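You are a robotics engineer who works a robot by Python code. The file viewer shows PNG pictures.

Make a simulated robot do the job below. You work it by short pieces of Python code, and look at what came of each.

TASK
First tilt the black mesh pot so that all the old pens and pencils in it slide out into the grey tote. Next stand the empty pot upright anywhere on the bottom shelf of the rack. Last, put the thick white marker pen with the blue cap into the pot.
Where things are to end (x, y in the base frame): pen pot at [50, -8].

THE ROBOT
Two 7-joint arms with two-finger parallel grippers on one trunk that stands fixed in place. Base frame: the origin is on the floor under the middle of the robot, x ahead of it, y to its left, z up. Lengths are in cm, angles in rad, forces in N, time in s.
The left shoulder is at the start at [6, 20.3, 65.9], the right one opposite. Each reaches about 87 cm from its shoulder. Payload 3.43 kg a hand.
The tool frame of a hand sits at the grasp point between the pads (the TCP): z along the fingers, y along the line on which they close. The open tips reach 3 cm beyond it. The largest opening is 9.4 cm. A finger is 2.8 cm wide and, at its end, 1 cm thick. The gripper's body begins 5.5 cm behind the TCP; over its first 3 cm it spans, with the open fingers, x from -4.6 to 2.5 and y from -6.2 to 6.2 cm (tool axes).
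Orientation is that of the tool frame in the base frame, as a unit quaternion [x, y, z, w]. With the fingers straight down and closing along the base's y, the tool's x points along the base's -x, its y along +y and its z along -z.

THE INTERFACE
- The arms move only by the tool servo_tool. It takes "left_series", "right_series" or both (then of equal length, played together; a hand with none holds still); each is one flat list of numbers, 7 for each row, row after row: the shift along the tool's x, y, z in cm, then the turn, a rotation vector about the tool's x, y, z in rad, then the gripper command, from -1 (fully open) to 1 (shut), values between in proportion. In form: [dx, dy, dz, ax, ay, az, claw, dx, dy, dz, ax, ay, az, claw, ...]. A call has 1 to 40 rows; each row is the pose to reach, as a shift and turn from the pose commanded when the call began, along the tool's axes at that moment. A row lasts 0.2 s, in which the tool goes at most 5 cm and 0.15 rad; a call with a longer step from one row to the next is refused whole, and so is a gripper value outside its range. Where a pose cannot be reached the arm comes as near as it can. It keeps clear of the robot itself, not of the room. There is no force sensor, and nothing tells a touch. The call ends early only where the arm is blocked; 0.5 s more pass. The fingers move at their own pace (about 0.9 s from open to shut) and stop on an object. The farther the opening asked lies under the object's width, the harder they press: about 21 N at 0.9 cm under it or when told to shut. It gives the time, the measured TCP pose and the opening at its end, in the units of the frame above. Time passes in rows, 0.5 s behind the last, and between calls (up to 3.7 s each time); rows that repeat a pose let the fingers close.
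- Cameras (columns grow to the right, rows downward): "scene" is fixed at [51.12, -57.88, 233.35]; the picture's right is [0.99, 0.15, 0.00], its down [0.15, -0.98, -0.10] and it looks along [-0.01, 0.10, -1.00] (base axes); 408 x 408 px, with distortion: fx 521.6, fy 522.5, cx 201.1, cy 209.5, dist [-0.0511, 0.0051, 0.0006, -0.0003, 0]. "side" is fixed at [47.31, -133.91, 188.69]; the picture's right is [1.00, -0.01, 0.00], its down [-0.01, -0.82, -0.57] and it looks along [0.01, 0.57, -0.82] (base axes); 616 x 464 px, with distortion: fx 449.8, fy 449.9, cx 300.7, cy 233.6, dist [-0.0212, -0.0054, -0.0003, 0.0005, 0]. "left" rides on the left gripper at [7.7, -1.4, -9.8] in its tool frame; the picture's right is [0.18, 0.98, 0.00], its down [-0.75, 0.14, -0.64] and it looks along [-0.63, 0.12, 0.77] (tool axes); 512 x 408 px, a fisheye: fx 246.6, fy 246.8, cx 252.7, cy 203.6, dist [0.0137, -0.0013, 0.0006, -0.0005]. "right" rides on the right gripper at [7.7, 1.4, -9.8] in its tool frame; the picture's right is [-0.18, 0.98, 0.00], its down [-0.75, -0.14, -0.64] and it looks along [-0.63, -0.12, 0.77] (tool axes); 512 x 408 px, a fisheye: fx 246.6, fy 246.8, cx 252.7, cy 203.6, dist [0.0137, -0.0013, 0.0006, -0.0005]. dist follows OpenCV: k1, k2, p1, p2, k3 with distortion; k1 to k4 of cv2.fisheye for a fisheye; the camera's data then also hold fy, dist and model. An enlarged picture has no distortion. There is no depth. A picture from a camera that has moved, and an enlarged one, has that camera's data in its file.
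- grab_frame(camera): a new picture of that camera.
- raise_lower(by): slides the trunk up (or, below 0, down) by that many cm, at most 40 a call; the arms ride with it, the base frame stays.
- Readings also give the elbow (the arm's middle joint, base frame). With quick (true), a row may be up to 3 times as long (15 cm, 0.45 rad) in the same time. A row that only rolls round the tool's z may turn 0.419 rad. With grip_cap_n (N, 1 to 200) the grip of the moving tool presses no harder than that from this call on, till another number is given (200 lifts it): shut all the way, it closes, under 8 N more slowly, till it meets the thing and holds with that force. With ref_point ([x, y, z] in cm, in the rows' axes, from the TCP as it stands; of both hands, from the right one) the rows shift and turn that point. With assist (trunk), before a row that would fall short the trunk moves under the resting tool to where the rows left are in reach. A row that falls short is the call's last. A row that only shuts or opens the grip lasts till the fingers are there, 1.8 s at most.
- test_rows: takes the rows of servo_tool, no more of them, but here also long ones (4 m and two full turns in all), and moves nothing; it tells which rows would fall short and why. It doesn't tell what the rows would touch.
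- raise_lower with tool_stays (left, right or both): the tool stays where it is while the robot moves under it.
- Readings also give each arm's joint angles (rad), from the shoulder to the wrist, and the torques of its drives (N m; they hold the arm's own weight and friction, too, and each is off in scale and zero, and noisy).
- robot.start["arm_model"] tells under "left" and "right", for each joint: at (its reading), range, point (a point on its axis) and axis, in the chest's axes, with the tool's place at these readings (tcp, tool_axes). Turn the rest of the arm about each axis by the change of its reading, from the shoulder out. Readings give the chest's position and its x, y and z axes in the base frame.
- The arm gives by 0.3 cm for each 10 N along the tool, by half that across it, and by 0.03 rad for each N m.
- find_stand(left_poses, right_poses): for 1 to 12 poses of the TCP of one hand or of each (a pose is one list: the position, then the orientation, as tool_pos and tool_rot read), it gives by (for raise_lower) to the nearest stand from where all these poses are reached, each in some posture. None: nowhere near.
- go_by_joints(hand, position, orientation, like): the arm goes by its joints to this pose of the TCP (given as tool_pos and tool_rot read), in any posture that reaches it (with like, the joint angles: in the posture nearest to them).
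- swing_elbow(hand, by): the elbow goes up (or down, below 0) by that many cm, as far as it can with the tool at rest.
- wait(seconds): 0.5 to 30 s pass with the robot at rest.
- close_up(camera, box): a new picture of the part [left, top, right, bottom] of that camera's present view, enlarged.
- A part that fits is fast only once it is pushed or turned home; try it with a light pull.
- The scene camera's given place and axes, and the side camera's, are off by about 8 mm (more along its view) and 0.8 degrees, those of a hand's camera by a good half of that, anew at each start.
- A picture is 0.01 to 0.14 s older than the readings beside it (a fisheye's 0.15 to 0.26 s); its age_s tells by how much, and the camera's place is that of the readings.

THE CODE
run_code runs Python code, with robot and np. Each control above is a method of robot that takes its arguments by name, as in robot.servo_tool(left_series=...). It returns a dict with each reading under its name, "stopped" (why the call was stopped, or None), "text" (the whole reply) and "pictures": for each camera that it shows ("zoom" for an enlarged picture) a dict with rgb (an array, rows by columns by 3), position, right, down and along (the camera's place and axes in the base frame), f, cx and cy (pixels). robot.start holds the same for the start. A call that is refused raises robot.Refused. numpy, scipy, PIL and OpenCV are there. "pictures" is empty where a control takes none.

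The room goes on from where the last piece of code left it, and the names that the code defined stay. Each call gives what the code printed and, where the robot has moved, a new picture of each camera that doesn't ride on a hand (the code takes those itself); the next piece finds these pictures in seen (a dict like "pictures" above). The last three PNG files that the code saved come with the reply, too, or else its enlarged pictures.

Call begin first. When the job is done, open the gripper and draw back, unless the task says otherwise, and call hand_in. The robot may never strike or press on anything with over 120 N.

Request:
begin()

```text
The code runs in /workdir/runs/start0.
clock: 0.0
left_tool_pos: [30.97, 4.65, 95.35]
left_tool_rot: [0.0, 1.0, 0.0, 0.0]
left_opening: 9.41
left_joint angles: [-1.15, 0.183, -0.304, 1.237, -0.192, 1.986, 0.791]
left_joint torques: [-2.03, -4.57, 1.56, -5.35, 0.03, -0.03, -0.08]
left_elbow: [11.04, 23.93, 99.81]
right_tool_pos: [26.98, -26.96, 95.21]
right_tool_rot: [0.0, 1.0, 0.0, -0.002]
right_opening: 9.39
right_joint angles: [0.62, -0.36, 0.653, 1.429, -0.148, 1.998, -0.059]
right_joint torques: [-1.57, -3.37, 1.52, -6.01, 0.06, -0.03, 0.01]
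right_elbow: [-0.27, -24.71, 99.14]
trunk travel left (down, up): [-21.4, 3.6]
chest position: [0.08, 0.15, 65.71]
chest axes: [[1.0, 0.0, -0.0011], [0.0, 1.0, 0.0004], [0.0011, -0.0004, 1.0]]
at 0 s; pictures: scene, side
```

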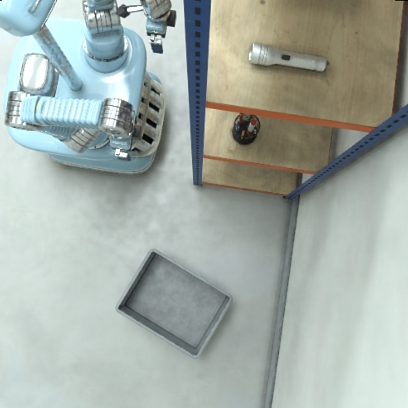

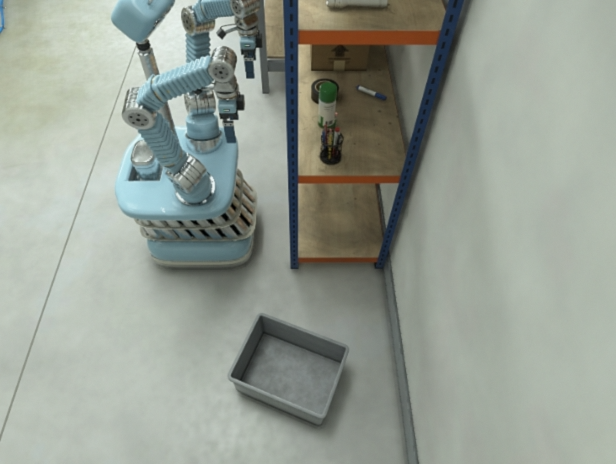

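```python
import numpy as np, cv2, pprint
from PIL import Image
print(robot.start.keys())
pprint.pprint(robot.start["arm_model"])
for k,v in robot.start["pictures"].items():
    print(k,{a:b for a,b in v.items() if a!='rgb'})
r=robot.close_up(camera="side",box=[280,30,430,200]); z1=r['pictures']['zoom']
print(r['text'])
print({a:b for a,b in z1.items() if a!='rgb'})
Image.fromarray(z1['rgb']).save('a.png')
r=robot.grab_frame(camera="left"); Image.fromarray(r['pictures']['left']['rgb']).save('b.png')
r=robot.grab_frame(camera="right"); Image.fromarray(r['pictures']['right']['rgb']).save('c.png')
print(r['text']);print({a:b for a,b in r['pictures']['right'].items() if a!='rgb'})
```

```text
dict_keys(['stopped', 'text', 'clock', 'left_tool_pos', 'left_tool_rot', 'left_opening', 'left_joint angles', 'left_joint torques', 'left_elbow', 'right_tool_pos', 'right_tool_rot', 'right_opening', 'right_joint angles', 'right_joint torques', 'right_elbow', 'trunk travel left (down, up)', 'chest position', 'chest axes', 'pictures', 'arm_model'])
{'left': {'at': [-1.15087,
                 0.18361,
                 -0.30369,
                 1.23709,
                 -0.19146,
                 1.98688,
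                 0.78994],
          'axis': [[-0.001, 0.3433, 0.9392],
                   [0.9133, 0.383, -0.139],
                   [-0.0734, -0.181, -0.9808],
                   [0.7516, 0.6364, -0.1737],
                   [-0.6434, 0.6492, -0.4056],
                   [0.7102, 0.704, 0.0004],
                   [-0.0013, 0.0008, 1.0]],
          'point': [[5.94, 14.75, -15.1],
                    [5.93, 20.31, 0.1],
                    [6.68, 22.17, 10.2],
                    [10.84, 23.78, 34.09],
                    [16.83, 18.72, 41.48],
                    [30.69, 4.74, 50.22],
                    [30.7, 4.73, 43.22]],
          'range': [[-2.25147, 2.25147],
                    [-1.46608, 2.05949],
                    [-2.56563, 2.56563],
                    [0.03491, 2.56563],
                    [-2.86234, 2.86234],
                    [-2.00713, 2.00713],
                    [-3.00197, 3.00197]],
          'slides': [False, False, False, False, False, False, False],
          'tcp': [30.72, 4.72, 29.72],
          'tool_axes': [[-1.0, -0.0002, -0.0013],
                        [-0.0002, 1.0, -0.0008],
                        [0.0013, -0.0008, -1.0]]},
 'right': {'at': [0.61907,
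                  -0.35989,
                  0.65363,
                  1.42995,
                  -0.14748,
                  1.99893,
                  -0.05917],
           'axis': [[0.001, 0.3425, -0.9395],
                    [0.5799, 0.7652, 0.2796],
                    [-0.2879, -0.1285, 0.949],
                    [-0.003, 0.9911, 0.1333],
                    [0.9078, -0.0533, 0.4161],
                    [0.0587, 0.9983, -0.0003],
                    [0.0011, -0.0004, -1.0]],
           'point': [[5.94, -14.71, -15.09],
                     [5.93, -20.25, 0.12],
                     [2.96, -21.58, 9.89],
                     [-0.46, -24.79, 33.73],
                     [7.21, -25.78, 41.24],
                     [26.77, -26.93, 50.2],
                     [26.78, -26.93, 43.2]],
           'range': [[-2.25147, 2.25147],
                     [-1.46608, 2.05949],
                     [-2.56563, 2.56563],
                     [0.03491, 2.56563],
                     [-2.86234, 2.86234],
                     [-2.00713, 2.00713],
                     [-3.00197, 3.00197]],
           'slides': [False, False, False, False, False, False, False],
           'tcp': [26.79, -26.94, 29.7],
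           'tool_axes': [[-1.0, -0.0005, -0.0011],
                         [-0.0005, 1.0, -0.0004],
                         [0.0011, -0.0004, -1.0]]}}
scene {'position': array([ 51.12, -57.88, 233.35]), 'right': array([0.9888, 0.1493, 0.    ]), 'down': array([ 0.1486, -0.9841, -0.0971]), 'along': array([-0.0145,  0.096 , -0.9953]), 'f': 521.6, 'cx': 201.1, 'cy': 209.5, 'fy': 522.5, 'dist': array([-0.0511,  0.0051,  0.0006, -0.0003,  0.    ]), 'model': 'radial', 'age_s': 0.099}
right {'position': array([ 19.32, -25.64, 105.21]), 'right': array([1.843e-01, 9.829e-01, 1.000e-04]), 'down': array([ 0.7543, -0.1415,  0.6411]), 'along': array([ 0.6301, -0.1181, -0.7674]), 'f': 246.6, 'cx': 252.7, 'cy': 203.6, 'fy': 246.8, 'dist': array([ 0.0137, -0.0013,  0.0006, -0.0005]), 'model': 'fisheye', 'age_s': 0.16}
left {'position': array([ 23.01,   3.1 , 105.07]), 'right': array([-1.855e-01,  9.827e-01, -5.000e-04]), 'down': array([0.7535, 0.1426, 0.6418]), 'along': array([ 0.6307,  0.1188, -0.7668]), 'f': 246.6, 'cx': 252.7, 'cy': 203.6, 'fy': 246.8, 'dist': array([ 0.0137, -0.0013,  0.0006, -0.0005]), 'model': 'fisheye', 'age_s': 0.184}
side {'position': array([  47.31, -133.91,  188.69]), 'right': array([ 1.    , -0.0091,  0.    ]), 'down': array([-0.0075, -0.8235, -0.5673]), 'along': array([ 0.0052,  0.5672, -0.8235]), 'f': 449.8, 'cx': 300.7, 'cy': 233.6, 'fy': 449.9, 'dist': array([-0.0212, -0.0054, -0.0003,  0.0005,  0.    ]), 'model': 'radial', 'age_s': 0.076}
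2.70 times; it has an f, cx and cy of its own
{'position': array([  47.31, -133.91,  188.69]), 'right': array([ 1.    , -0.0091,  0.    ]), 'down': array([-0.0075, -0.8235, -0.5673]), 'along': array([ 0.0052,  0.5672, -0.8235]), 'f': 1214.4, 'cx': 160.6, 'cy': 552.6, 'age_s': 0.076}
taken
{'position': array([ 19.32, -25.64, 105.21]), 'right': array([1.843e-01, 9.829e-01, 1.000e-04]), 'down': array([ 0.7543, -0.1415,  0.6411]), 'along': array([ 0.6301, -0.1181, -0.7674]), 'f': 246.6, 'cx': 252.7, 'cy': 203.6, 'fy': 246.8, 'dist': array([ 0.0137, -0.0013,  0.0006, -0.0005]), 'model': 'fisheye', 'age_s': 0.16}
at 0 s; pictures: a.png, b.png, c.png
```

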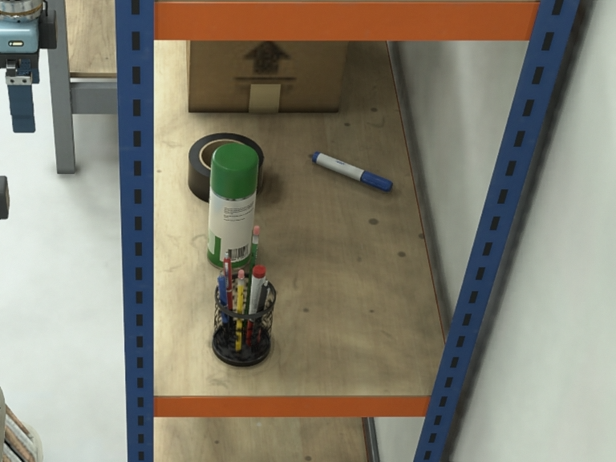

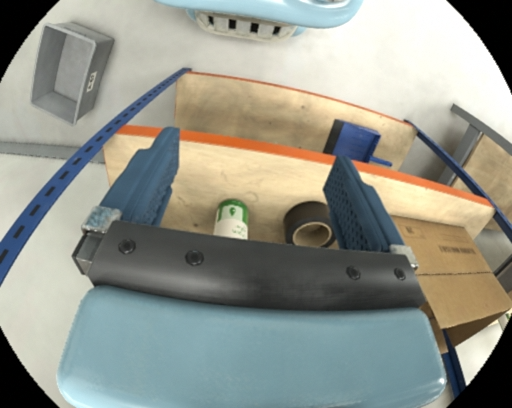

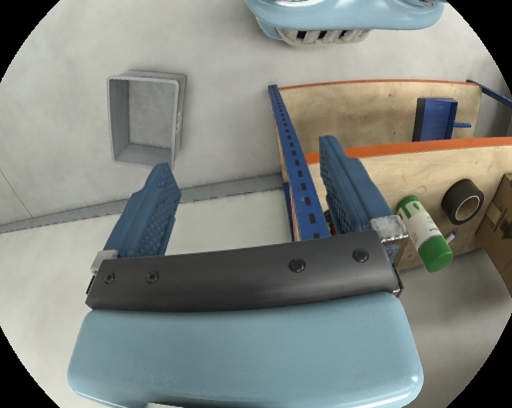

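```python
from scipy.spatial.transform import Rotation as Rot
def ray(p,u,v):
    m=p.get('model',None); fy=p.get('fy',p['f'])
    K=np.array([[p['f'],0,p['cx']],[0,fy,p['cy']],[0,0,1.]])
    pt=np.array([[[u,v]]],float)
    if m=='fisheye':
        x=(u-p['cx'])/p['f']; y=(v-p['cy'])/fy; td=np.hypot(x,y); th=td; k=p['dist']
        for _ in range(20): th=td/(1+k[0]*th**2+k[1]*th**4+k[2]*th**6+k[3]*th**8)
        d=np.array([np.sin(th)*x/max(td,1e-9),np.sin(th)*y/max(td,1e-9),np.cos(th)])
    elif m=='radial':
        x,y=cv2.undistortPoints(pt,K,np.array(p['dist']))[0,0]; d=np.array([x,y,1.])
    else:
        d=np.array([(u-p['cx'])/p['f'],(v-p['cy'])/fy,1.])
    w=d[0]*np.array(p['right'])+d[1]*np.array(p['down'])+d[2]*np.array(p['along'])
    return np.array(p['position'],float),w/np.linalg.norm(w)
def proj(p,X):
    X=np.array(X,float)-p['position']; d=np.array([X@p['right'],X@p['down'],X@p['along']])
    m=p.get('model',None); fy=p.get('fy',p['f'])
    if m=='fisheye':
        r=np.hypot(d[0],d[1]); th=np.arctan2(r,d[2]); k=p['dist']; td=th*(1+k[0]*th**2+k[1]*th**4+k[2]*th**6+k[3]*th**8)
        return np.array([p['cx']+p['f']*td*d[0]/r,p['cy']+fy*td*d[1]/r])
    x,y=d[0]/d[2],d[1]/d[2]
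    if m=='radial':
        k=p['dist']; r2=x*x+y*y; s=1+k[0]*r2+k[1]*r2*r2+k[4]*r2**3
        x,y=x*s+2*k[2]*x*y+k[3]*(r2+2*x*x), y*s+k[2]*(r2+2*y*y)+2*k[3]*x*y
    return np.array([p['cx']+p['f']*x,p['cy']+fy*y])
def onz(p,u,v,z):
    o,d=ray(p,u,v); return o+d*(z-o[2])/d[2]
def onax(p,u,v,ax,val):
    o,d=ray(p,u,v); return o+d*(val-o[ax])/d[ax]
def tri(*obs):
    A=np.zeros((3,3));b=np.zeros(3);rs=[ray(*o) for o in obs]
    for o,d in rs:
        M=np.eye(3)-np.outer(d,d);A+=M;b+=M@o
    X=np.linalg.solve(A,b)
    return X.round(2),[round(float(np.linalg.norm(np.cross(X-o,d))),2) for o,d in rs]
def zoom(cam,box,fn=None):
    z=robot.close_up(camera=cam,box=box)['pictures']['zoom']
    if fn: Image.fromarray(z['rgb']).save(fn)
    return z
def grab(cam,fn=None,sc=1):
    z=robot.grab_frame(camera=cam)['pictures'][cam]
    if fn:
        im=Image.fromarray(z['rgb'])
        if sc!=1: im=im.resize((int(im.width*sc),int(im.height*sc)),Image.LANCZOS)
        im.save(fn)
    return z
np.set_printoptions(precision=2,suppress=True,linewidth=150)
P0=robot.start['pictures']
z2=zoom('scene',[180,80,320,220],'a.png')
z3=zoom('side',[270,110,420,290],'b.png')
z4=zoom('side',[300,110,365,175],'c.png')
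for z in (z2,z3,z4): print(z['rgb'].shape)
```

```text
(408, 408, 3)
(462, 616, 3)
(462, 616, 3)
at 0 s; pictures: a.png, b.png, c.png
```

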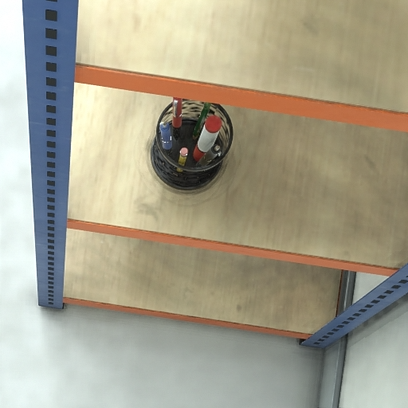

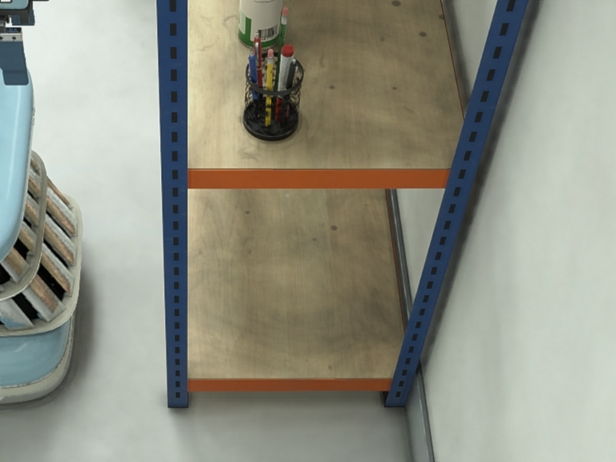

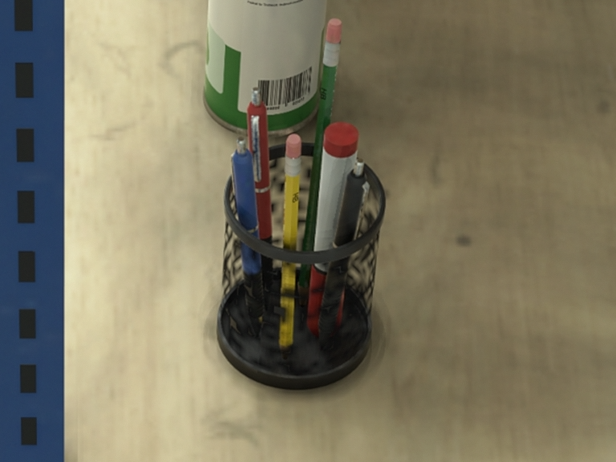

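```python
S=P0['scene'];D=P0['side'];L0=P0['left'];R0=P0['right']
print('red marker top',tri((z2,213,122),(z4,342,133)))
print('yellow eraser',tri((z2,184,151),(z4,293,139)))
print('pot rim ctr',tri((z2,193,134),(z4,305,200)))
print('pot base ctr',tri((z2,187,157),(z4,295,335)))
print('post foot FR',tri((z2,51,307),(z3,178,407)))
print('post foot BR',tri((z2,312,346),(z3,396,407)))
print('mid shelf edge left',tri((z2,67,220),(z3,188,169)))
print('bot shelf edge left',tri((z2,64,298),(z3,188,379)))
print('bot shelf edge right',tri((z2,307,334),(z3,392,378)))
print('top shelf edge left',tri((S,206,101),(D,299,31)))
for a,b in [((153,250),(261,314)),((232,297),(349,347)),((196,357),(322,420)),((116,308),(228,377))]:
    print('tote',tri((S,*a),(D,*b)))
for (u,v) in [(108,77),(181,81),(172,165),(113,161)]: print(onz(R0,u,v,12))
print('can top',tri((z1,235,155),(R0,438,260)))
```

```text
red marker top (array([ 60.85, -14.44,  79.87]), [0.37, 0.37])
yellow eraser (array([ 58.09, -18.88,  83.56]), [0.31, 0.31])
pot rim ctr (array([ 59.2 , -14.92,  75.89]), [0.4, 0.4])
pot base ctr (array([ 59.29, -15.05,  66.41]), [0.33, 0.33])
post foot FR (array([ 44.9 , -24.85,   0.69]), [0.39, 0.39])
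post foot BR (array([ 86.  , -24.77,  -0.1 ]), [0.44, 0.44])
mid shelf edge left (array([ 47.06, -24.18,  66.41]), [0.39, 0.39])
bot shelf edge left (array([ 46.85, -24.59,  10.29]), [0.36, 0.36])
bot shelf edge right (array([ 83.68, -24.56,  10.06]), [0.59, 0.59])
top shelf edge left (array([ 47.43, -23.39, 122.03]), [0.43, 0.43])
tote (array([ 31.37, -56.62,  18.78]), [0.41, 0.41])
tote (array([ 66.32, -70.73,  18.32]), [0.52, 0.52])
tote (array([ 55.18, -97.2 ,  15.22]), [0.24, 0.24])
tote (array([ 19.99, -82.14,  18.32]), [0.3, 0.3])
[ 20.11 -84.88  12.  ]
[ 31.75 -55.46  12.  ]
[ 66.76 -71.69  12.  ]
[  57.46 -100.77   12.  ]
can top (array([58.71,  4.25, 82.95]), [0.3, 0.3])
at 0 s; pictures: none, as the robot has not moved
```

```python
def ori(head,pitch,roll=0):
    # heading (deg, from +x to +y), pitch down (deg), roll about tool z; camera on top at roll 0
    h=np.array([np.cos(np.radians(head)),np.sin(np.radians(head)),0]);up=np.array([0,0,1.])
    p=np.radians(pitch); z=np.cos(p)*h-np.sin(p)*up; x=np.sin(p)*h+np.cos(p)*up; y=np.cross(z,x)
    return Rot.from_matrix(np.c_[x,y,z])*Rot.from_rotvec([0,0,np.radians(roll)])
def pose(p,R): return [float(a) for a in list(p)+list(R.as_quat())]
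print(ori(0,90).as_quat(), ori(180,90).as_quat())
r=robot.find_stand(right_poses=[pose([59,-15,72],ori(0,20))]);print(r)
for head in (-30,-15,0,15,30):
    for pit in (0,15,25,35,45,60):
        a=robot.find_stand(right_poses=[pose([50,-8,16],ori(head,pit))])
        b=robot.find_stand(left_poses=[pose([50,-8,16],ori(head,pit))])
        print(head,pit,'R',a.get('by'),'L',b.get('by'))
```

```text
[1. 0. 0. 0.] [ 0.  1.  0. -0.]
{'stopped': None, 'text': 'by: 0.0', 'by': 0.0, 'pictures': {}}
-30 0 R -10.0 L -10.0
-30 15 R -10.0 L -10.0
-30 25 R -10.0 L 0.0
-30 35 R 0.0 L 0.0
-30 45 R 0.0 L 0.0
-30 60 R 0.0 L 0.0
-15 0 R -10.0 L -10.0
-15 15 R -10.0 L -10.0
-15 25 R 0.0 L -10.0
-15 35 R 0.0 L 0.0
-15 45 R 0.0 L 0.0
-15 60 R 0.0 L 0.0
0 0 R -10.0 L -20.0
0 15 R 0.0 L -10.0
0 25 R 0.0 L -10.0
0 35 R 0.0 L -10.0
0 45 R 0.0 L -10.0
0 60 R 0.0 L -10.0
15 0 R -10.0 L -20.0
15 15 R 0.0 L -20.0
15 25 R 0.0 L -10.0
15 35 R 0.0 L -10.0
15 45 R 0.0 L -10.0
15 60 R 0.0 L -10.0
30 0 R -10.0 L -20.0
30 15 R 0.0 L -20.0
30 25 R 0.0 L -20.0
30 35 R 0.0 L -20.0
30 45 R 0.0 L -20.0
30 60 R 0.0 L -10.0
at 0 s; pictures: scene, side
```

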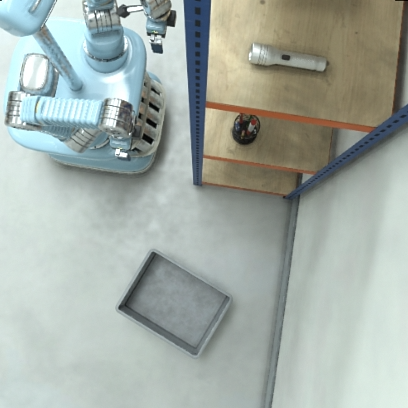

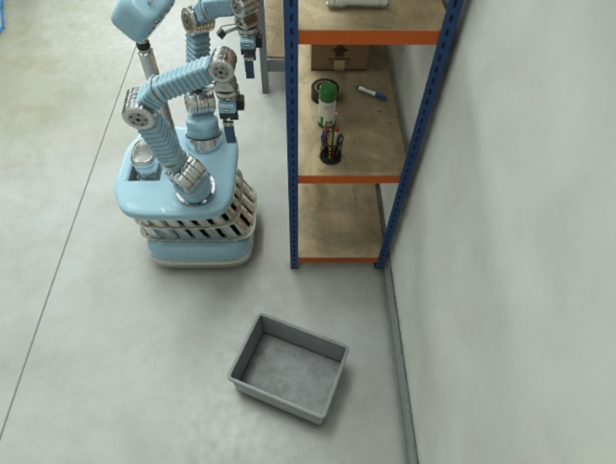

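```python
from scipy.optimize import least_squares
AM=robot.start['arm_model']
def fk(side,q,chest=None):
    m=AM[side]; 
    if chest is None: chest=CH
    R=np.eye(3);t=np.zeros(3);pts=[]
    for i in range(7):
        a=np.array(m['axis'][i]);a=a/np.linalg.norm(a);p=np.array(m['point'][i])
        pts.append(R@p+t)
        Ri=Rot.from_rotvec(a*(q[i]-m['at'][i])).as_matrix()
        t=t+R@(p-Ri@p); R=R@Ri
    tcp=R@np.array(m['tcp'])+t; Rt=R@np.array(m['tool_axes']).T
    return tcp+chest,Rot.from_matrix(Rt),np.array(pts)+chest
CH=np.array(robot.start['chest position'])
def ik(side,p,R,q0,chest=None,w=0.02):
    rg=np.array(AM[side]['range'])
    def f(q):
        t,Rt,_=fk(side,q,chest)
        return np.r_[(t-p)/10,(Rt*R.inv()).as_rotvec()*2,w*(q-q0)]
    s=least_squares(f,np.clip(q0,rg[:,0]+1e-3,rg[:,1]-1e-3),bounds=(rg[:,0],rg[:,1]))
    e=f(s.x)
    return s.x,np.linalg.norm(e[:3])*10,np.linalg.norm(e[3:6])/2
print(fk('right',robot.start['right_joint angles']))
rng=np.random.default_rng(0)
def sols(side,p,R,chest=None,n=30):
    rg=np.array(AM[side]['range']);out=[]
    for k in range(n):
        q,e,er=ik(side,np.array(p,float),R,rng.uniform(rg[:,0],rg[:,1]),chest,w=0.001)
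        if e<0.1 and er<0.01: out.append(q)
    out.sort(key=lambda q:q[2])
    for q in out:
        print(q,'elbow',fk(side,q,chest)[2][3],'margin',np.min(np.minimum(q-rg[:,0],rg[:,1]-q)).round(2))
    return out
print('pot');s=sols('right',[58,-15,72],ori(0,15))
z=zoom('side',[90,0,290,280],'a.png')
z5=zoom('scene',[0,0,200,200],'b.png')
z6=zoom('side',[200,290,380,430],'c.png')
```

```text
(array([ 26.89, -26.84,  95.43]), Rotation.from_matrix(array([[-1.,  0.,  0.],
                            [ 0.,  1., -0.],
                            [-0., -0., -1.]])), array([[  6.02, -14.56,  50.62],
       [  6.01, -20.1 ,  65.83],
       [  3.04, -21.43,  75.6 ],
       [ -0.38, -24.63,  99.44],
       [  7.29, -25.64, 106.96],
       [ 26.84, -26.82, 115.93],
       [ 26.86, -26.82, 108.93]]))
pot
[-1.29  1.63 -1.91  2.27 -0.67 -1.05 -1.41] elbow [18.82 10.29 75.98] margin 0.3
[-1.34  1.46 -1.81  2.27 -0.64 -0.93 -1.59] elbow [17.21  8.69 81.21] margin 0.3
[-1.4   1.06 -1.6   2.27 -0.45 -0.7  -2.11] elbow [14.69  1.07 91.66] margin 0.3
[-1.39  0.86 -1.49  2.27  2.86  0.62  0.72] elbow [14.22 -4.   95.23] margin 0.0
[-1.39  0.86 -1.49  2.27  2.86  0.62  0.72] elbow [14.22 -4.   95.23] margin 0.0
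[-1.39  0.86 -1.49  2.27  2.86  0.62  0.72] elbow [14.22 -4.   95.23] margin 0.0
[-1.37  0.73 -1.4   2.27 -0.14 -0.59 -2.67] elbow [14.19 -7.85 97.04] margin 0.3
[-1.36  0.69 -1.36  2.27 -0.08 -0.59 -2.76] elbow [14.23 -9.29 97.56] margin 0.24
[-1.12  0.4  -0.99  2.27 -2.86  0.62 -0.2 ] elbow [ 15.25 -19.12  99.07] margin 0.0
[-0.97  0.33 -0.8   2.27  0.36 -0.65  2.8 ] elbow [ 15.74 -21.81  98.9 ] margin 0.21
[-0.65  0.26 -0.43  2.27  0.45 -0.7   2.61] elbow [ 16.53 -25.39  98.27] margin 0.3
[-0.3   0.24 -0.04  2.27 -2.63  0.74 -0.66] elbow [ 17.24 -28.1   97.47] margin 0.24
[ 0.17  0.27  0.48  2.27  0.58 -0.81  2.33] elbow [ 18.3  -31.49  96.  ] margin 0.3
[ 0.28  0.29  0.61  2.27  0.59 -0.83  2.28] elbow [ 18.66 -32.51  95.44] margin 0.3
[ 0.52  0.36  0.89  2.27 -2.52  0.89 -0.97] elbow [ 19.66 -35.06  93.77] margin 0.29
[ 0.54  0.37  0.92  2.27 -2.51  0.9  -0.99] elbow [ 19.82 -35.45  93.49] margin 0.29
[ 0.76  0.55  1.24  2.27  0.67 -1.04  1.94] elbow [ 22.13 -39.94  89.01] margin 0.3
[ 1.8  -1.47  1.33  2.27  2.5   0.93  1.55] elbow [17.23  8.74 81.09] margin 0.0
[ 1.75 -1.19  1.47  2.27  2.6   0.77  1.23] elbow [15.31  4.19 88.5 ] margin 0.26
[ 1.75 -0.86  1.65  2.27 -0.28 -0.62 -2.42] elbow [14.22 -3.97 95.21] margin 0.3
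[ 0.86  1.17  1.66  2.27 -2.55  1.44 -1.76] elbow [ 29.19 -45.04  71.47] margin 0.29
[ 0.85  1.3   1.73  2.27  0.55 -1.52  1.26] elbow [ 30.53 -44.33  67.39] margin 0.3
[ 0.82  1.42  1.79  2.27 -2.64  1.58 -2.  ] elbow [ 31.62 -43.15  63.81] margin 0.22
[ 0.52  2.06  2.25  2.27  0.1  -1.82  0.42] elbow [ 34.72 -27.53  48.18] margin 0.0
[ 0.52  2.06  2.25  2.27  0.1  -1.82  0.42] elbow [ 34.72 -27.53  48.18] margin 0.0
[ 2.18 -0.33  2.35  2.27  0.37 -0.65  2.79] elbow [ 15.77 -21.99  98.88] margin 0.07
at 0 s; pictures: a.png, b.png, c.png
```

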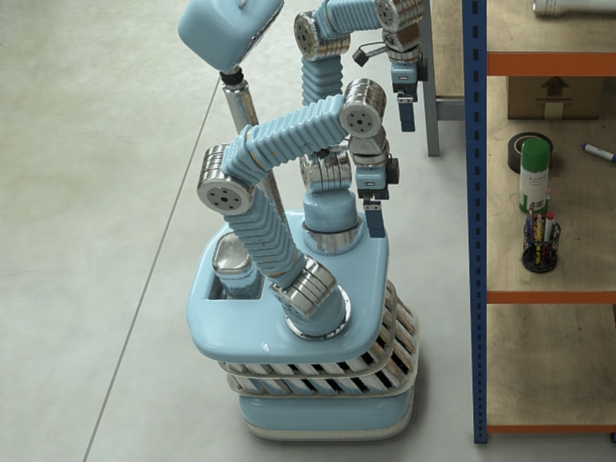

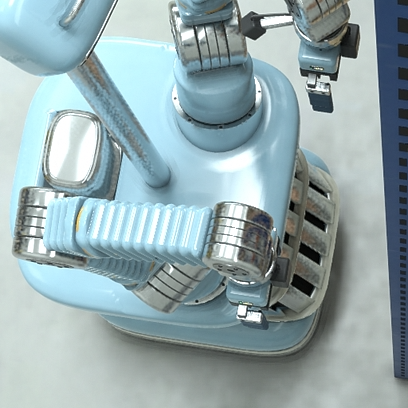

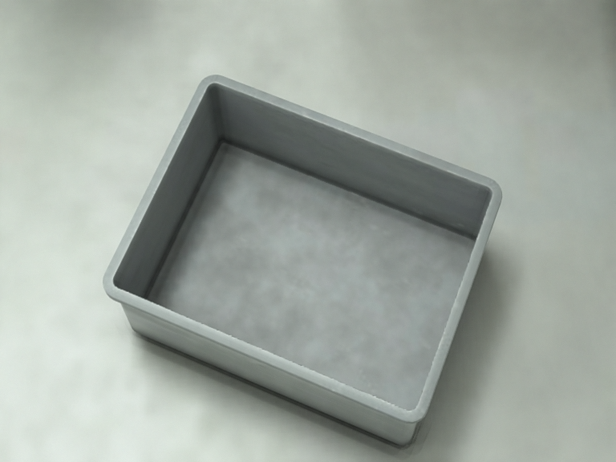

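```python
def ch(dz): return CH+np.array([0,0,dz])
print('bottom -15');s=sols('right',[49,-8,16.5],ori(15,20),ch(-15),n=25)
print('pour -15');s=sols('right',[42,-72,30],ori(-55,20),ch(-15),n=20)
print('pregrasp -15');s=sols('right',[40,-15,78],ori(0,20),ch(-15),n=25)
print('tote',[tri((z6,*a),(S,*b)) for a,b in [((212,80),(154,251)),((495,187),(230.5,297)),((420,417),(197,355)),((110,290),(118,308))]])
for zz in (12,15,18):
    print(zz,[onz(z6,*a,zz) for a in [(212,80),(495,187),(420,417),(110,290)]])
print('floor',[onz(z6,*a,0.5) for a in [(222,140),(408,445),(132,332)]])
```

```text
bottom -15
[-1.17  2.06 -0.83  2.17 -2.69  1.34  1.05] elbow [19.87 10.38 42.49] margin 0.0
[-0.79  1.72 -0.64  2.17 -2.86  1.54  0.55] elbow [31.22  3.46 50.82] margin 0.0
[-0.71  1.67 -0.6   2.17  0.24 -1.56 -2.68] elbow [32.91  1.49 51.81] margin 0.32
[-0.2   1.44 -0.24  2.17 -0.05 -1.62  3.  ] elbow [ 39.97 -14.81  53.87] margin 0.0
[ 0.26  1.41  0.11  2.17  2.86  1.54 -0.62] elbow [ 39.43 -28.63  49.8 ] margin 0.0
[ 0.26  1.41  0.11  2.17  2.86  1.54 -0.62] elbow [ 39.43 -28.63  49.8 ] margin 0.0
[ 0.52  1.47  0.31  2.17 -0.39 -1.44  2.25] elbow [ 36.45 -35.41  45.36] margin 0.39
[ 0.87  1.63  0.56  2.17  2.65  1.27 -1.27] elbow [ 29.44 -41.65  37.49] margin 0.21
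[ 0.92  1.67  0.59  2.17  2.64  1.23 -1.33] elbow [ 28.09 -42.19  36.14] margin 0.22
[ 0.95  1.69  0.61  2.17 -0.51 -1.22  1.78] elbow [ 27.33 -42.43  35.39] margin 0.37
[ 1.08  1.78  0.69  2.17 -0.52 -1.13  1.61] elbow [ 23.55 -43.    31.87] margin 0.28
[ 1.39  2.06  0.83  2.17 -0.49 -0.92  1.18] elbow [ 13.96 -40.32  24.01] margin 0.0
[ 1.39  2.06  0.83  2.17 -0.49 -0.92  1.18] elbow [ 13.96 -40.32  24.01] margin 0.0
[ 1.39  2.06  0.83  2.17 -0.49 -0.92  1.18] elbow [ 13.96 -40.32  24.01] margin 0.0
pour -15
[-1.28 -1.47 -1.68  1.83  0.05 -0.96  1.49] elbow [ -0.34 -52.93  42.26] margin 0.0
[-1.28 -1.47 -1.68  1.83  0.05 -0.96  1.49] elbow [ -0.34 -52.93  42.26] margin 0.0
[ 0.13  1.66 -1.63  1.83 -0.05 -0.96 -1.64] elbow [ 39.46 -26.68  45.5 ] margin 0.4
[ 0.16  1.33 -1.34  1.83 -0.05 -0.95 -2.07] elbow [ 38.54 -30.91  54.86] margin 0.73
[ 0.36  0.95 -0.9   1.83 -0.03 -0.93 -2.63] elbow [ 32.46 -38.37  63.39] margin 0.37
[ 0.64  0.77 -0.48  1.83 -0.02 -0.92 -3.  ] elbow [ 26.15 -43.7   65.95] margin 0.0
[ 0.93  0.72 -0.09  1.83 -0.   -0.92  3.  ] elbow [ 20.84 -47.36  65.93] margin 0.0
[ 1.22  0.74  0.29  1.83  0.01 -0.92  2.74] elbow [ 15.79 -50.28  64.43] margin 0.26
[ 1.61  0.92  0.85  1.83  0.04 -0.93  2.28] elbow [  7.57 -53.71  58.56] margin 0.64
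[ 1.64  0.95  0.89  1.83  0.04 -0.93  2.23] elbow [  6.9  -53.89  57.83] margin 0.61
[ 1.76  2.06  2.01  1.83  0.04 -0.99  0.7 ] elbow [  3.36 -44.28  26.34] margin 0.0
pregrasp -15
[-1.75  1.36 -2.57  2.16 -1.71 -1.14 -0.99] elbow [ 2.19  7.21 71.59] margin 0.0
[-1.75  1.36 -2.57  2.16 -1.71 -1.14 -0.99] elbow [ 2.19  7.2  71.59] margin 0.0
[-1.75  1.36 -2.57  2.16 -1.71 -1.14 -0.99] elbow [ 2.18  7.2  71.59] margin 0.0
[-2.16  1.05 -2.41  2.16 -2.11 -0.64 -0.76] elbow [-7.95 -3.23 77.51] margin 0.09
[-1.4  -0.43 -0.38  2.16 -1.45  1.17 -1.87] elbow [  5.43 -41.97  77.52] margin 0.4
[-1.22 -0.41 -0.26  2.16 -1.4   1.09 -1.89] elbow [  3.32 -40.87  78.27] margin 0.4
[-0.47 -0.41  0.25  2.16 -1.2   0.79 -1.99] elbow [ -3.69 -35.    80.41] margin 0.4
[-0.33 -0.42  0.34  2.16 -1.15  0.73 -2.03] elbow [ -4.82 -33.6   80.69] margin 0.4
[-0.16 -0.46  0.45  2.16  2.08 -0.65  1.05] elbow [ -6.3  -31.46  81.01] margin 0.4
[ 1.58 -1.47  0.48  2.16 -1.6  -1.36 -1.01] elbow [ 7.93  9.3  68.8 ] margin 0.0
[ 1.5  -1.42  0.52  2.16 -1.65 -1.26 -1.  ] elbow [ 5.4   8.59 69.99] margin 0.04
[ 0.02 -0.5   0.55  2.16 -0.94  0.57 -2.18] elbow [ -7.76 -28.84  81.25] margin 0.4
[ 0.41 -0.66  0.72  2.16 -0.38  0.4  -2.66] elbow [-10.39 -20.86  81.19] margin 0.34
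[ 1.   -1.07  0.73  2.16  1.06  0.66  2.36] elbow [-7.59 -2.56 77.25] margin 0.4
[ 0.95 -1.03  0.74  2.16 -2.15 -0.61 -0.73] elbow [-8.34 -4.05 77.8 ] margin 0.4
[ 0.55 -0.74  0.75  2.16 -0.    0.37 -3.  ] elbow [-10.82 -17.06  80.81] margin 0.0
[ 0.65 -0.81  0.76  2.16  0.3   0.39  3.  ] elbow [-10.8  -13.98  80.34] margin 0.0
[ 0.76 -0.88  0.76  2.16 -2.54 -0.44 -0.41] elbow [-10.38 -10.47  79.64] margin 0.33
tote [(array([ 31.56, -56.96,  19.12]), [0.1, 0.1]), (array([ 65.6 , -70.79,  18.51]), [0.42, 0.42]), (array([ 55.69, -96.22,  16.03]), [0.48, 0.48]), (array([ 20.51, -82.18,  16.94]), [0.21, 0.21])]
12 [array([ 31.01, -53.73,  12.  ]), array([ 66.73, -68.41,  12.  ]), array([ 56.38, -95.37,  12.  ]), array([ 19.97, -80.69,  12.  ])]
15 [array([ 31.28, -55.1 ,  15.  ]), array([ 66.4 , -69.52,  15.  ]), array([ 56.22, -96.03,  15.  ]), array([ 20.43, -81.59,  15.  ])]
18 [array([ 31.56, -56.46,  18.  ]), array([ 66.07, -70.64,  18.  ]), array([ 56.07, -96.68,  18.  ]), array([ 20.9, -82.5,  18. ])]
floor [array([ 31.66, -57.27,   0.5 ]), array([ 55.41, -96.03,   0.5 ]), array([ 21.36, -82.47,   0.5 ])]
at 0 s; pictures: none, as the robot has not moved
```

```python
ST=dict(robot.start)
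GR={'left':-1.0,'right':-1.0}
def upd(r):
    global CH
    for k,v in r.items():
        if k not in('pictures',): ST[k]=v
    CH=np.array(ST['chest position'])
    return r
def cur(side): return np.array(ST[side+'_tool_pos'],float),Rot.from_quat(ST[side+'_tool_rot'])
def hpr(R):
    M=R.as_matrix();z=M[:,2];head=np.degrees(np.arctan2(z[1],z[0]));pit=np.degrees(np.arcsin(-z[2]))
    roll=np.degrees((ori(head,pit).inv()*R).as_rotvec()[2]);return np.array([head,pit,roll])
def show(side):
    p,R=cur(side)
    print(side,'pos',p,'hpr',hpr(R),'open',ST[side+'_opening'],'q',np.array(ST[side+'_joint angles']),'elbow',np.array(ST[side+'_elbow']),'chest z',ST['chest position'][2],'t',ST['clock'])
def interp(p0,R0,wps,v=2.5,w=0.09):
    P=[p0]+[np.array(a,float) for a,b in wps];Rs=[R0]+[b for a,b in wps]
    L=[max(np.linalg.norm(P[i+1]-P[i])/v,(Rs[i].inv()*Rs[i+1]).magnitude()/w,1e-6) for i in range(len(wps))]
    cum=np.r_[0,np.cumsum(L)];T=cum[-1]
    n=max(1,int(np.ceil(T))+2 if T>0.7 else 1)
    wt=np.ones(n)
    if n>=5: wt[0]=wt[-1]=0.33;wt[1]=wt[-2]=0.67
    elif n>=3: wt[0]=wt[-1]=0.5
    ss=np.cumsum(wt)/wt.sum()*T;out=[]
    for s in ss:
        i=min(np.searchsorted(cum,s-1e-9)-1,len(L)-1);i=max(i,0);f=(s-cum[i])/L[i]
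        out.append((P[i]+f*(P[i+1]-P[i]),Rs[i]*Rot.from_rotvec((Rs[i].inv()*Rs[i+1]).as_rotvec()*f)))
    return out
def rows(p0,R0,seq,g):
    out=[]
    for p,R in seq: out+=list(R0.inv().apply(p-p0))+list((R0.inv()*R).as_rotvec())+[g]
    return [float(a) for a in out]
def test(side,wps,v=4.5,w=0.14):
    p0,R0=cur(side);seq=interp(p0,R0,wps,v,w)
    if len(seq)>40: seq=[(np.array(a,float),b) for a,b in wps]
    r=robot.test_rows(**{side+'_series':rows(p0,R0,seq,GR[side])});print('TEST',r['text']);return r
def move(side,wps,v=2.5,w=0.09,g=None,quiet=False,**kw):
    if g is not None: GR[side]=g
    p0,R0=cur(side);seq=interp(p0,R0,wps,v,w)
    while seq:
        part,seq=seq[:40],seq[40:]
        p0,R0=cur(side)
        r=upd(robot.servo_tool(**{side+'_series':rows(p0,R0,part,GR[side])},**kw))
        p,R=cur(side);e=np.linalg.norm(p-part[-1][0]);er=(R.inv()*part[-1][1]).magnitude()
        if r['stopped'] or e>1.0 or er>0.06:
            print('!! stopped',r['stopped'],e,er,r['text']);show(side);return False
    if not quiet: show(side)
    return True
def grip(side,g,n=1,**kw):
    GR[side]=g
    r=upd(robot.servo_tool(**{side+'_series':[0,0,0,0,0,0,g]*n},**kw));show(side);return r
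def trunk(by,**kw):
    r=upd(robot.raise_lower(by=by,**kw));print('trunk',r['stopped'],ST['chest position'],ST['trunk travel left (down, up)']);return r
# candidate posture to the right of the robot
pt=np.array([32,-48,88.]);Rt=ori(-35,30)
qg,e,er=ik('right',pt,Rt,np.array([0.6,-0.2,0.8,2.2,1.3,-0.6,1.6]),w=0.002);print(qg,e,er,fk('right',qg)[2][3])
q0=np.array(ST['right_joint angles'])
for f in np.linspace(0,1,9):
    t,R,pts=fk('right',q0+(qg-q0)*f);print(t,'wrist',pts[5],'elbow',pts[3])
test('right',[([25,-45,95],cur('right')[1])])
```

```text
[-0.   -0.69 -0.17  2.12  2.11 -0.73  0.68] 3.3390282185725264e-05 3.962526140630068e-06 [-13.1  -30.62  92.58]
[ 26.89 -26.84  95.43] wrist [ 26.84 -26.82 115.93] elbow [ -0.38 -24.63  99.44]
[ 31.99 -22.39  95.65] wrist [ 25.71 -27.7  114.43] elbow [ -2.08 -24.69  99.07]
[ 36.15 -19.1   99.06] wrist [ 24.46 -28.86 112.79] elbow [ -3.81 -24.95  98.56]
[ 39.05 -19.08 104.4 ] wrist [ 23.16 -30.24 110.97] elbow [ -5.54 -25.41  97.92]
[ 40.51 -23.3  109.22] wrist [ 21.84 -31.77 108.93] elbow [ -7.24 -26.08  97.13]
[ 40.5  -30.99 110.82] wrist [ 20.57 -33.38 106.64] elbow [ -8.88 -26.94  96.21]
[ 39.06 -39.7  107.41] wrist [ 19.39 -34.98 104.1 ] elbow [-10.42 -28.    95.14]
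[ 36.24 -46.23  99.07] wrist [ 18.34 -36.49 101.29] elbow [-11.84 -29.23  93.93]
[ 32. -48.  88.] wrist [ 17.45 -37.82  98.25] elbow [-13.1  -30.62  92.58]
TEST every row is in reach
at 0 s; pictures: scene, side
```

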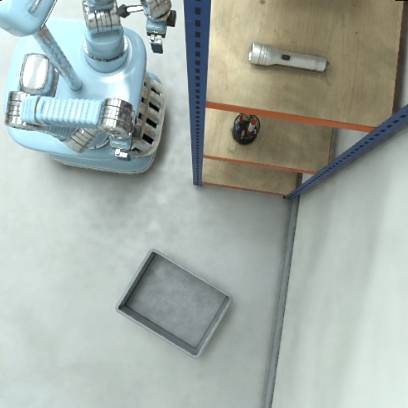

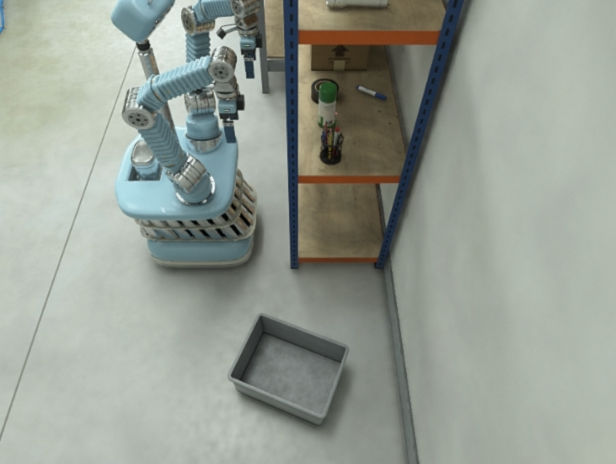

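```python
move('right',[([18,-55,88],Rot.from_euler('z',-50,degrees=True)*cur('right')[1])],v=3.5,w=0.12)
R1=grab('right','a.png',1.5)
pt=np.array([24,-68,82.]);Rt=ori(-60,30)
qg,e,er=ik('right',pt,Rt,np.array([1.2,0.1,0.5,2.0,0.8,-0.5,2.2]),w=0.002);print(qg,e,er,fk('right',qg)[2][3])
q0=np.array(ST['right_joint angles'])
for f in np.linspace(0,1,9):
    t,R,pts=fk('right',q0+(qg-q0)*f);print(t,'wrist',pts[5],'elbow',pts[3])
```

```text
right pos [ 17.83 -55.05  88.11] hpr [  19.97   89.68 -109.97] open 9.39 q [ 0.83 -0.25 -0.1   1.33 -0.23  1.76 -0.14] elbow [  2.42 -28.64  99.12] chest z 65.71 t 2.8
[ 1.41 -0.36  0.16  1.96  0.73  0.23  2.28] 1.5390420483803944e-05 1.4855372140391034e-06 [  5.15 -23.38 100.18]
[ 17.73 -54.85  88.29] wrist [ 17.61 -54.85 108.79] elbow [  2.33 -28.58  99.09]
[ 20.72 -56.03  86.63] wrist [ 17.58 -54.92 106.86] elbow [  2.4  -27.92  99.26]
[ 23.47 -57.24  85.41] wrist [ 17.47 -54.89 104.87] elbow [  2.55 -27.24  99.43]
[ 25.78 -58.62  84.58] wrist [ 17.28 -54.78 102.83] elbow [  2.78 -26.56  99.59]
[ 27.41 -60.25  84.04] wrist [ 17.   -54.56 100.76] elbow [  3.09 -25.88  99.74]
[ 28.19 -62.13  83.65] wrist [ 16.65 -54.24  98.65] elbow [  3.49 -25.22  99.87]
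[ 27.93 -64.17  83.27] wrist [ 16.21 -53.82  96.52] elbow [  3.96 -24.58  99.99]
[ 26.55 -66.22  82.75] wrist [ 15.7  -53.28  94.38] elbow [  4.52 -23.96 100.1 ]
[ 24. -68.  82.] wrist [ 15.12 -52.62  92.24] elbow [  5.15 -23.38 100.18]
at 3 s; pictures: scene, side, a.png
```

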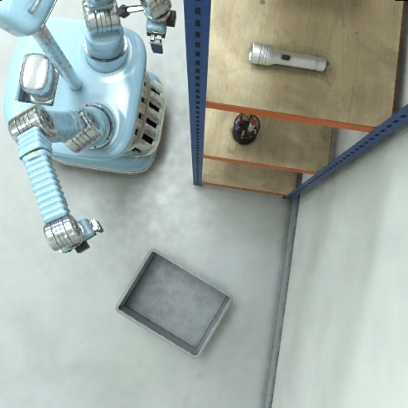

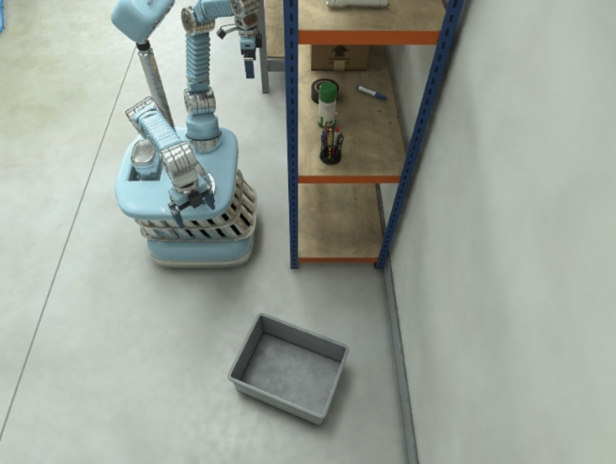

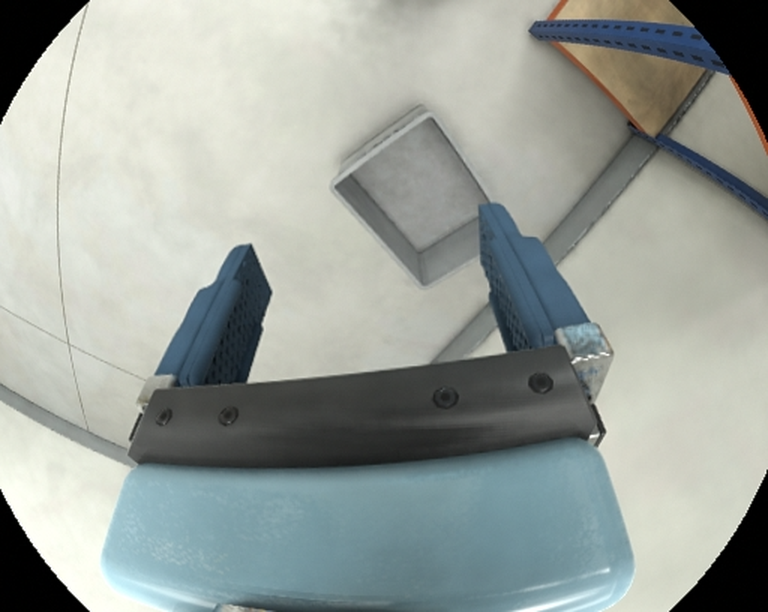

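```python
pt=np.array([30,-68,70.]);Rt=ori(-50,20)
qg,e,er=ik('right',pt,Rt,np.array([1.4,0.3,0.6,2.0,0.4,-0.5,2.3]),w=0.002);print(qg,e,er,fk('right',qg)[2][3])
r=upd(robot.go_by_joints(hand='right',position=list(pt),orientation=list(Rt.as_quat()),like=[float(a) for a in qg]));print(r['stopped']);show('right')
R2=grab('right','a.png',1.5)
```

```text
[ 0.06 -0.19 -0.99  2.19 -0.28 -0.43  3.  ] 0.00018096304543832663 1.37363435197447e-05 [  1.27 -34.41  96.9 ]
None
right pos [ 30.12 -68.09  69.91] hpr [-49.98  20.26  -0.1 ] open 9.39 q [-0.03 -0.24 -1.05  2.19 -0.16 -0.41  2.85] elbow [ -0.22 -34.97  96.47] chest z 65.67 t 7.0
at 7 s; pictures: scene, side, a.png
```

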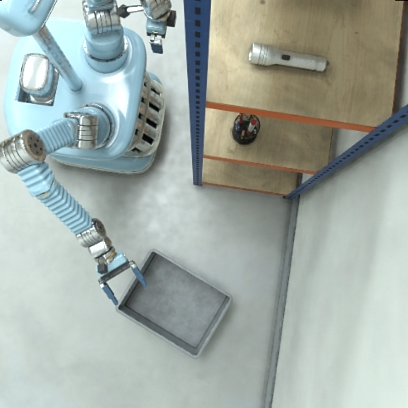

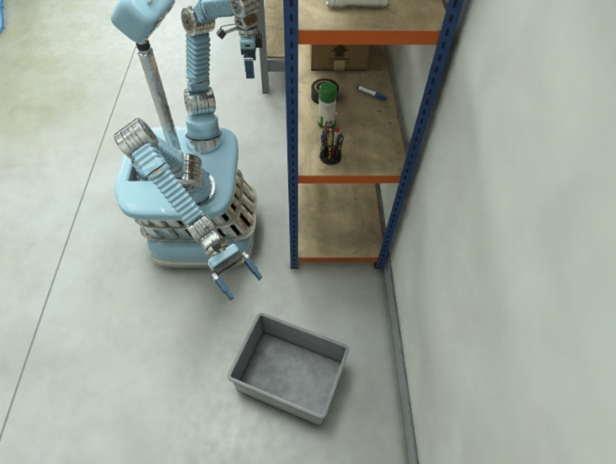

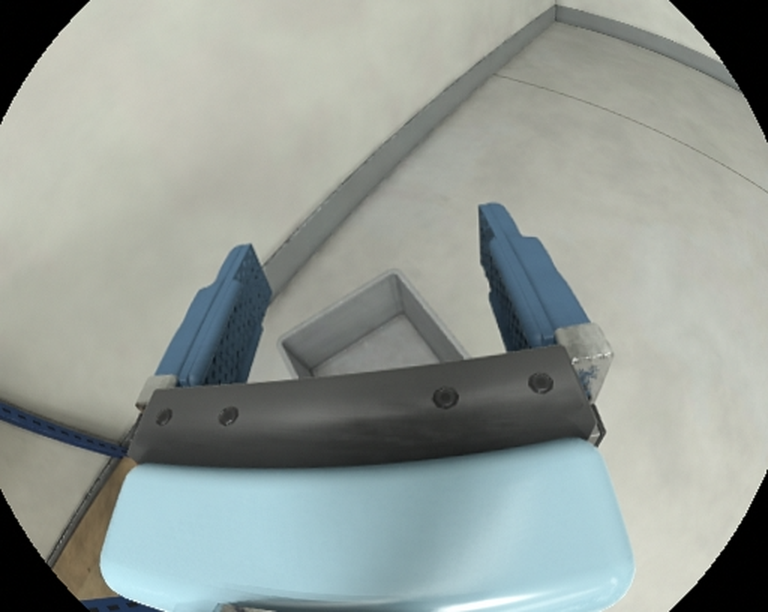

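```python
print('tote c',tri((R1,332/1.5,184/1.5),(z6,106,291),(R0,107,76)),tri((R1,424/1.5,288/1.5),(z6,422,421),(R2,396/1.5,268/1.5),(R0,111,162)),tri((R1,425/1.5,106/1.5),(z6,210,76),(R0,181,80)),tri((R2,277/1.5,341/1.5),(z6,500,185)))
move('left',[([30,24,98],cur('left')[1])],v=3.5,w=0.12)
L1=grab('left','a.png',1.5)
r=upd(robot.swing_elbow(hand='right',by=-8));print(r['stopped']);show('right')
```

```text
tote c (array([ 19.93, -81.88,  16.1 ]), [0.68, 0.25, 0.69]) (array([ 56.13, -96.59,  17.28]), [1.07, 0.4, 1.52, 1.29]) (array([ 30.51, -54.62,  14.38]), [1.07, 0.56, 0.55]) (array([ 67.24, -69.7 ,  18.37]), [0.96, 0.96])
!! stopped None 8.742322345921592 0.004898969687642658 clock: 8.9
left_tool_pos: [30.44, 15.39, 96.55]
left_tool_rot: [0.001, 1.0, 0.001, 0.002]
left_opening: 9.41
left_joint angles: [-2.1, 0.33, -1.829, 1.3, -0.024, 2.011, 0.232]
left_joint torques: [-1.76, 1.78, -0.01, -5.15, -0.07, 0.02, -0.11]
left_elbow: [4.03, 21.57, 100.2]
left hand out of reach, approached as far as the arm can: row 5 (row 5: joint 6 at its end (1 is at the shoulder); short by 2.3 cm and 0.0 rad)
right_tool_pos: [30.05, -68.14, 70.09]
right_tool_rot: [0.743, -0.347, 0.518, 0.243]
right_opening: 9.39
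right_joint angles: [-0.037, -0.243, -1.054, 2.194, -0.162, -0.414, 2.85]
right_joint torques: [-0.89, -0.73, 3.9, -6.32, -0.03, -1.25, -0.03]
right_elbow: [-0.65, -34.98, 96.51]
left joints allow a turn about the tool's z of: [3.316, -2.967]
trunk travel left (down, up): [-21.4, 3.6]
chest position: [0.06, 0.11, 65.71]
chest axes: [[1.0, 0.0001, -0.0008], [-0.0001, 1.0, 0.0011], [0.0008, -0.0011, 1.0]]
left pos [30.44 15.39 96.55] hpr [  26.51   89.74 -153.38] open 9.41 q [-2.1   0.33 -1.83  1.3  -0.02  2.01  0.23] elbow [  4.03  21.57 100.2 ] chest z 65.71 t 8.9
None
right pos [ 30.02 -68.13  70.07] hpr [-50.27  20.3   -0.08] open 9.39 q [-0.47 -0.64 -1.19  2.19  0.58 -0.52  1.81] elbow [ -9.92 -40.94  88.55] chest z 65.65 t 10.3
at 10 s; pictures: scene, side, a.png
```

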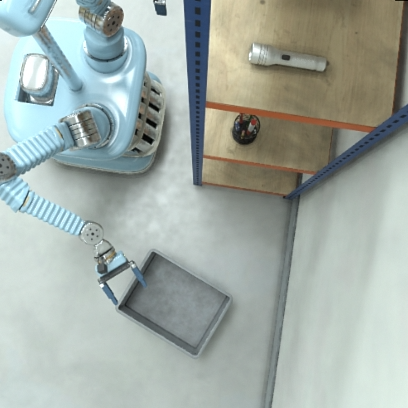

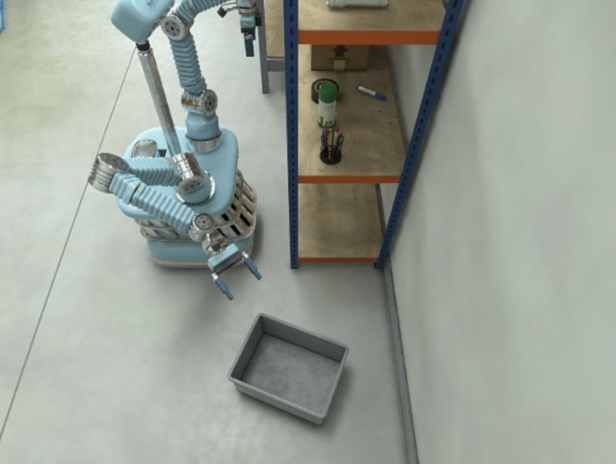

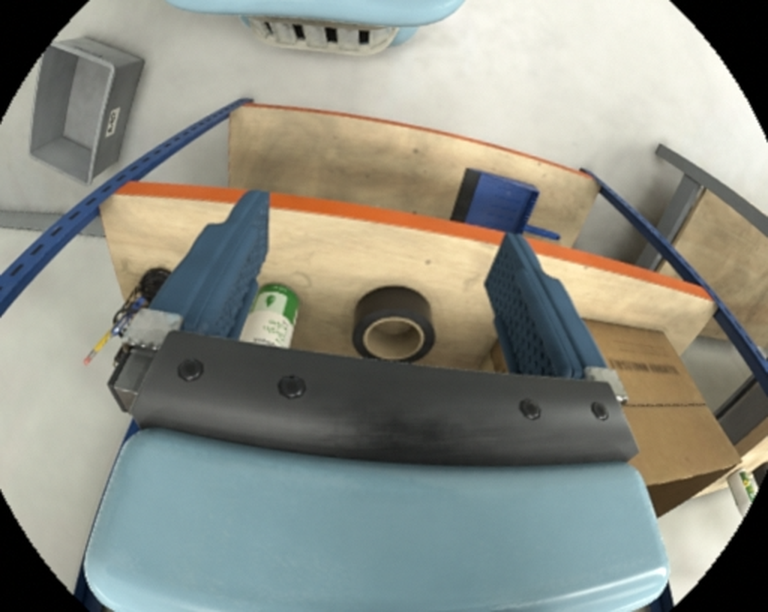

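```python
def go(side,wps,**kw):
    r=test(side,wps)
    if 'every row is in reach' not in r['text']: return False
    return move(side,wps,**kw)
go('left',[([31,22,98],ori(0,65,180))],v=3,w=0.1)
L2=grab('left','a.png',1.5)
trunk(-12,tool_stays='right');show('right');show('left')
test('right',[([30,-45,78],ori(-25,20)),([33,-17,80],ori(0,20))])
```

```text
TEST every row is in reach
left pos [30.84 22.13 98.23] hpr [   0.53   65.04 -179.47] open 9.41 q [-2.25  0.63 -2.44  1.49  0.16  1.63 -0.22] elbow [-3.72 15.83 98.8 ] chest z 65.64 t 12.7
trunk None [0.01, -0.15, 53.77] [-9.4, 15.6]
right pos [ 30.06 -67.93  70.02] hpr [-50.32  20.18  -0.13] open 9.39 q [ 0.19 -0.4  -0.64  2.    1.21 -0.16  1.49] elbow [ -4.76 -31.75  84.48] chest z 53.77 t 15.0
left pos [30.98 22.15 86.15] hpr [   0.53   65.04 -179.47] open 9.41 q [-2.24  0.63 -2.45  1.49  0.17  1.63 -0.23] elbow [-3.6  15.68 86.75] chest z 53.77 t 15.0
TEST every row is in reach
at 15 s; pictures: scene, side, a.png
```

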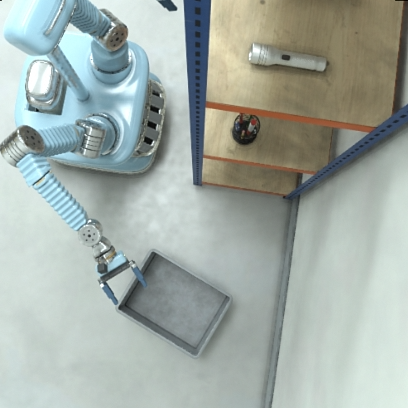

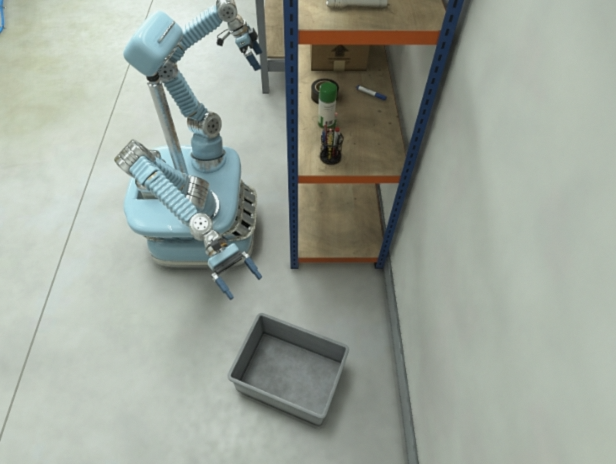

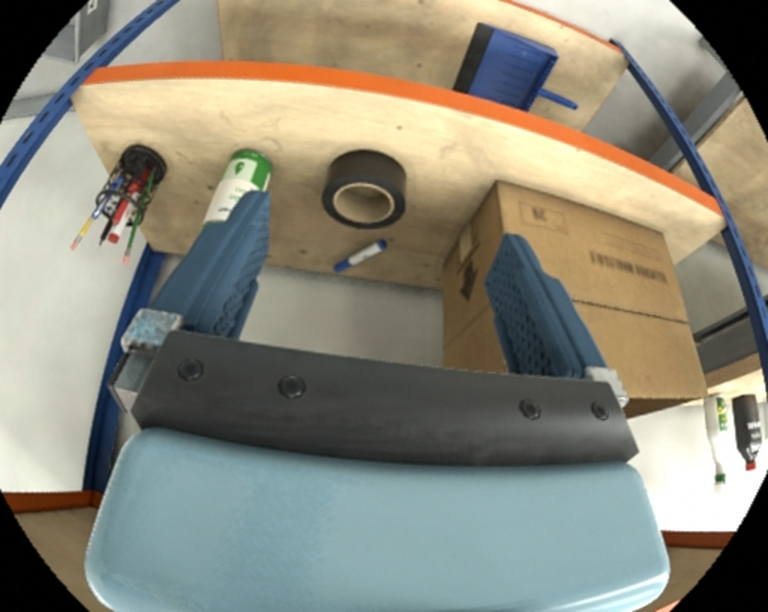

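```python
move('right',[([30,-45,78],ori(-25,20))],v=3.5,w=0.12)
go('right',[([34,-14,80],ori(0,20))],v=3,w=0.1)
R3=grab('right','a.png',1.5)
```

```text
right pos [ 29.93 -44.81  77.94] hpr [-24.89  20.    -0.08] open 9.39 q [ 1.07 -0.84  0.1   2.23  0.99  0.59  1.91] elbow [-4.81 -9.68 84.83] chest z 53.68 t 17.9
TEST every row is in reach
right pos [ 33.81 -14.32  80.01] hpr [ 0.34 19.54  0.06] open 9.39 q [ 0.77 -1.16  0.63  2.27  0.85  0.66  2.53] elbow [-14.35  -4.41  77.28] chest z 53.69 t 20.9
at 21 s; pictures: scene, side, a.png
```

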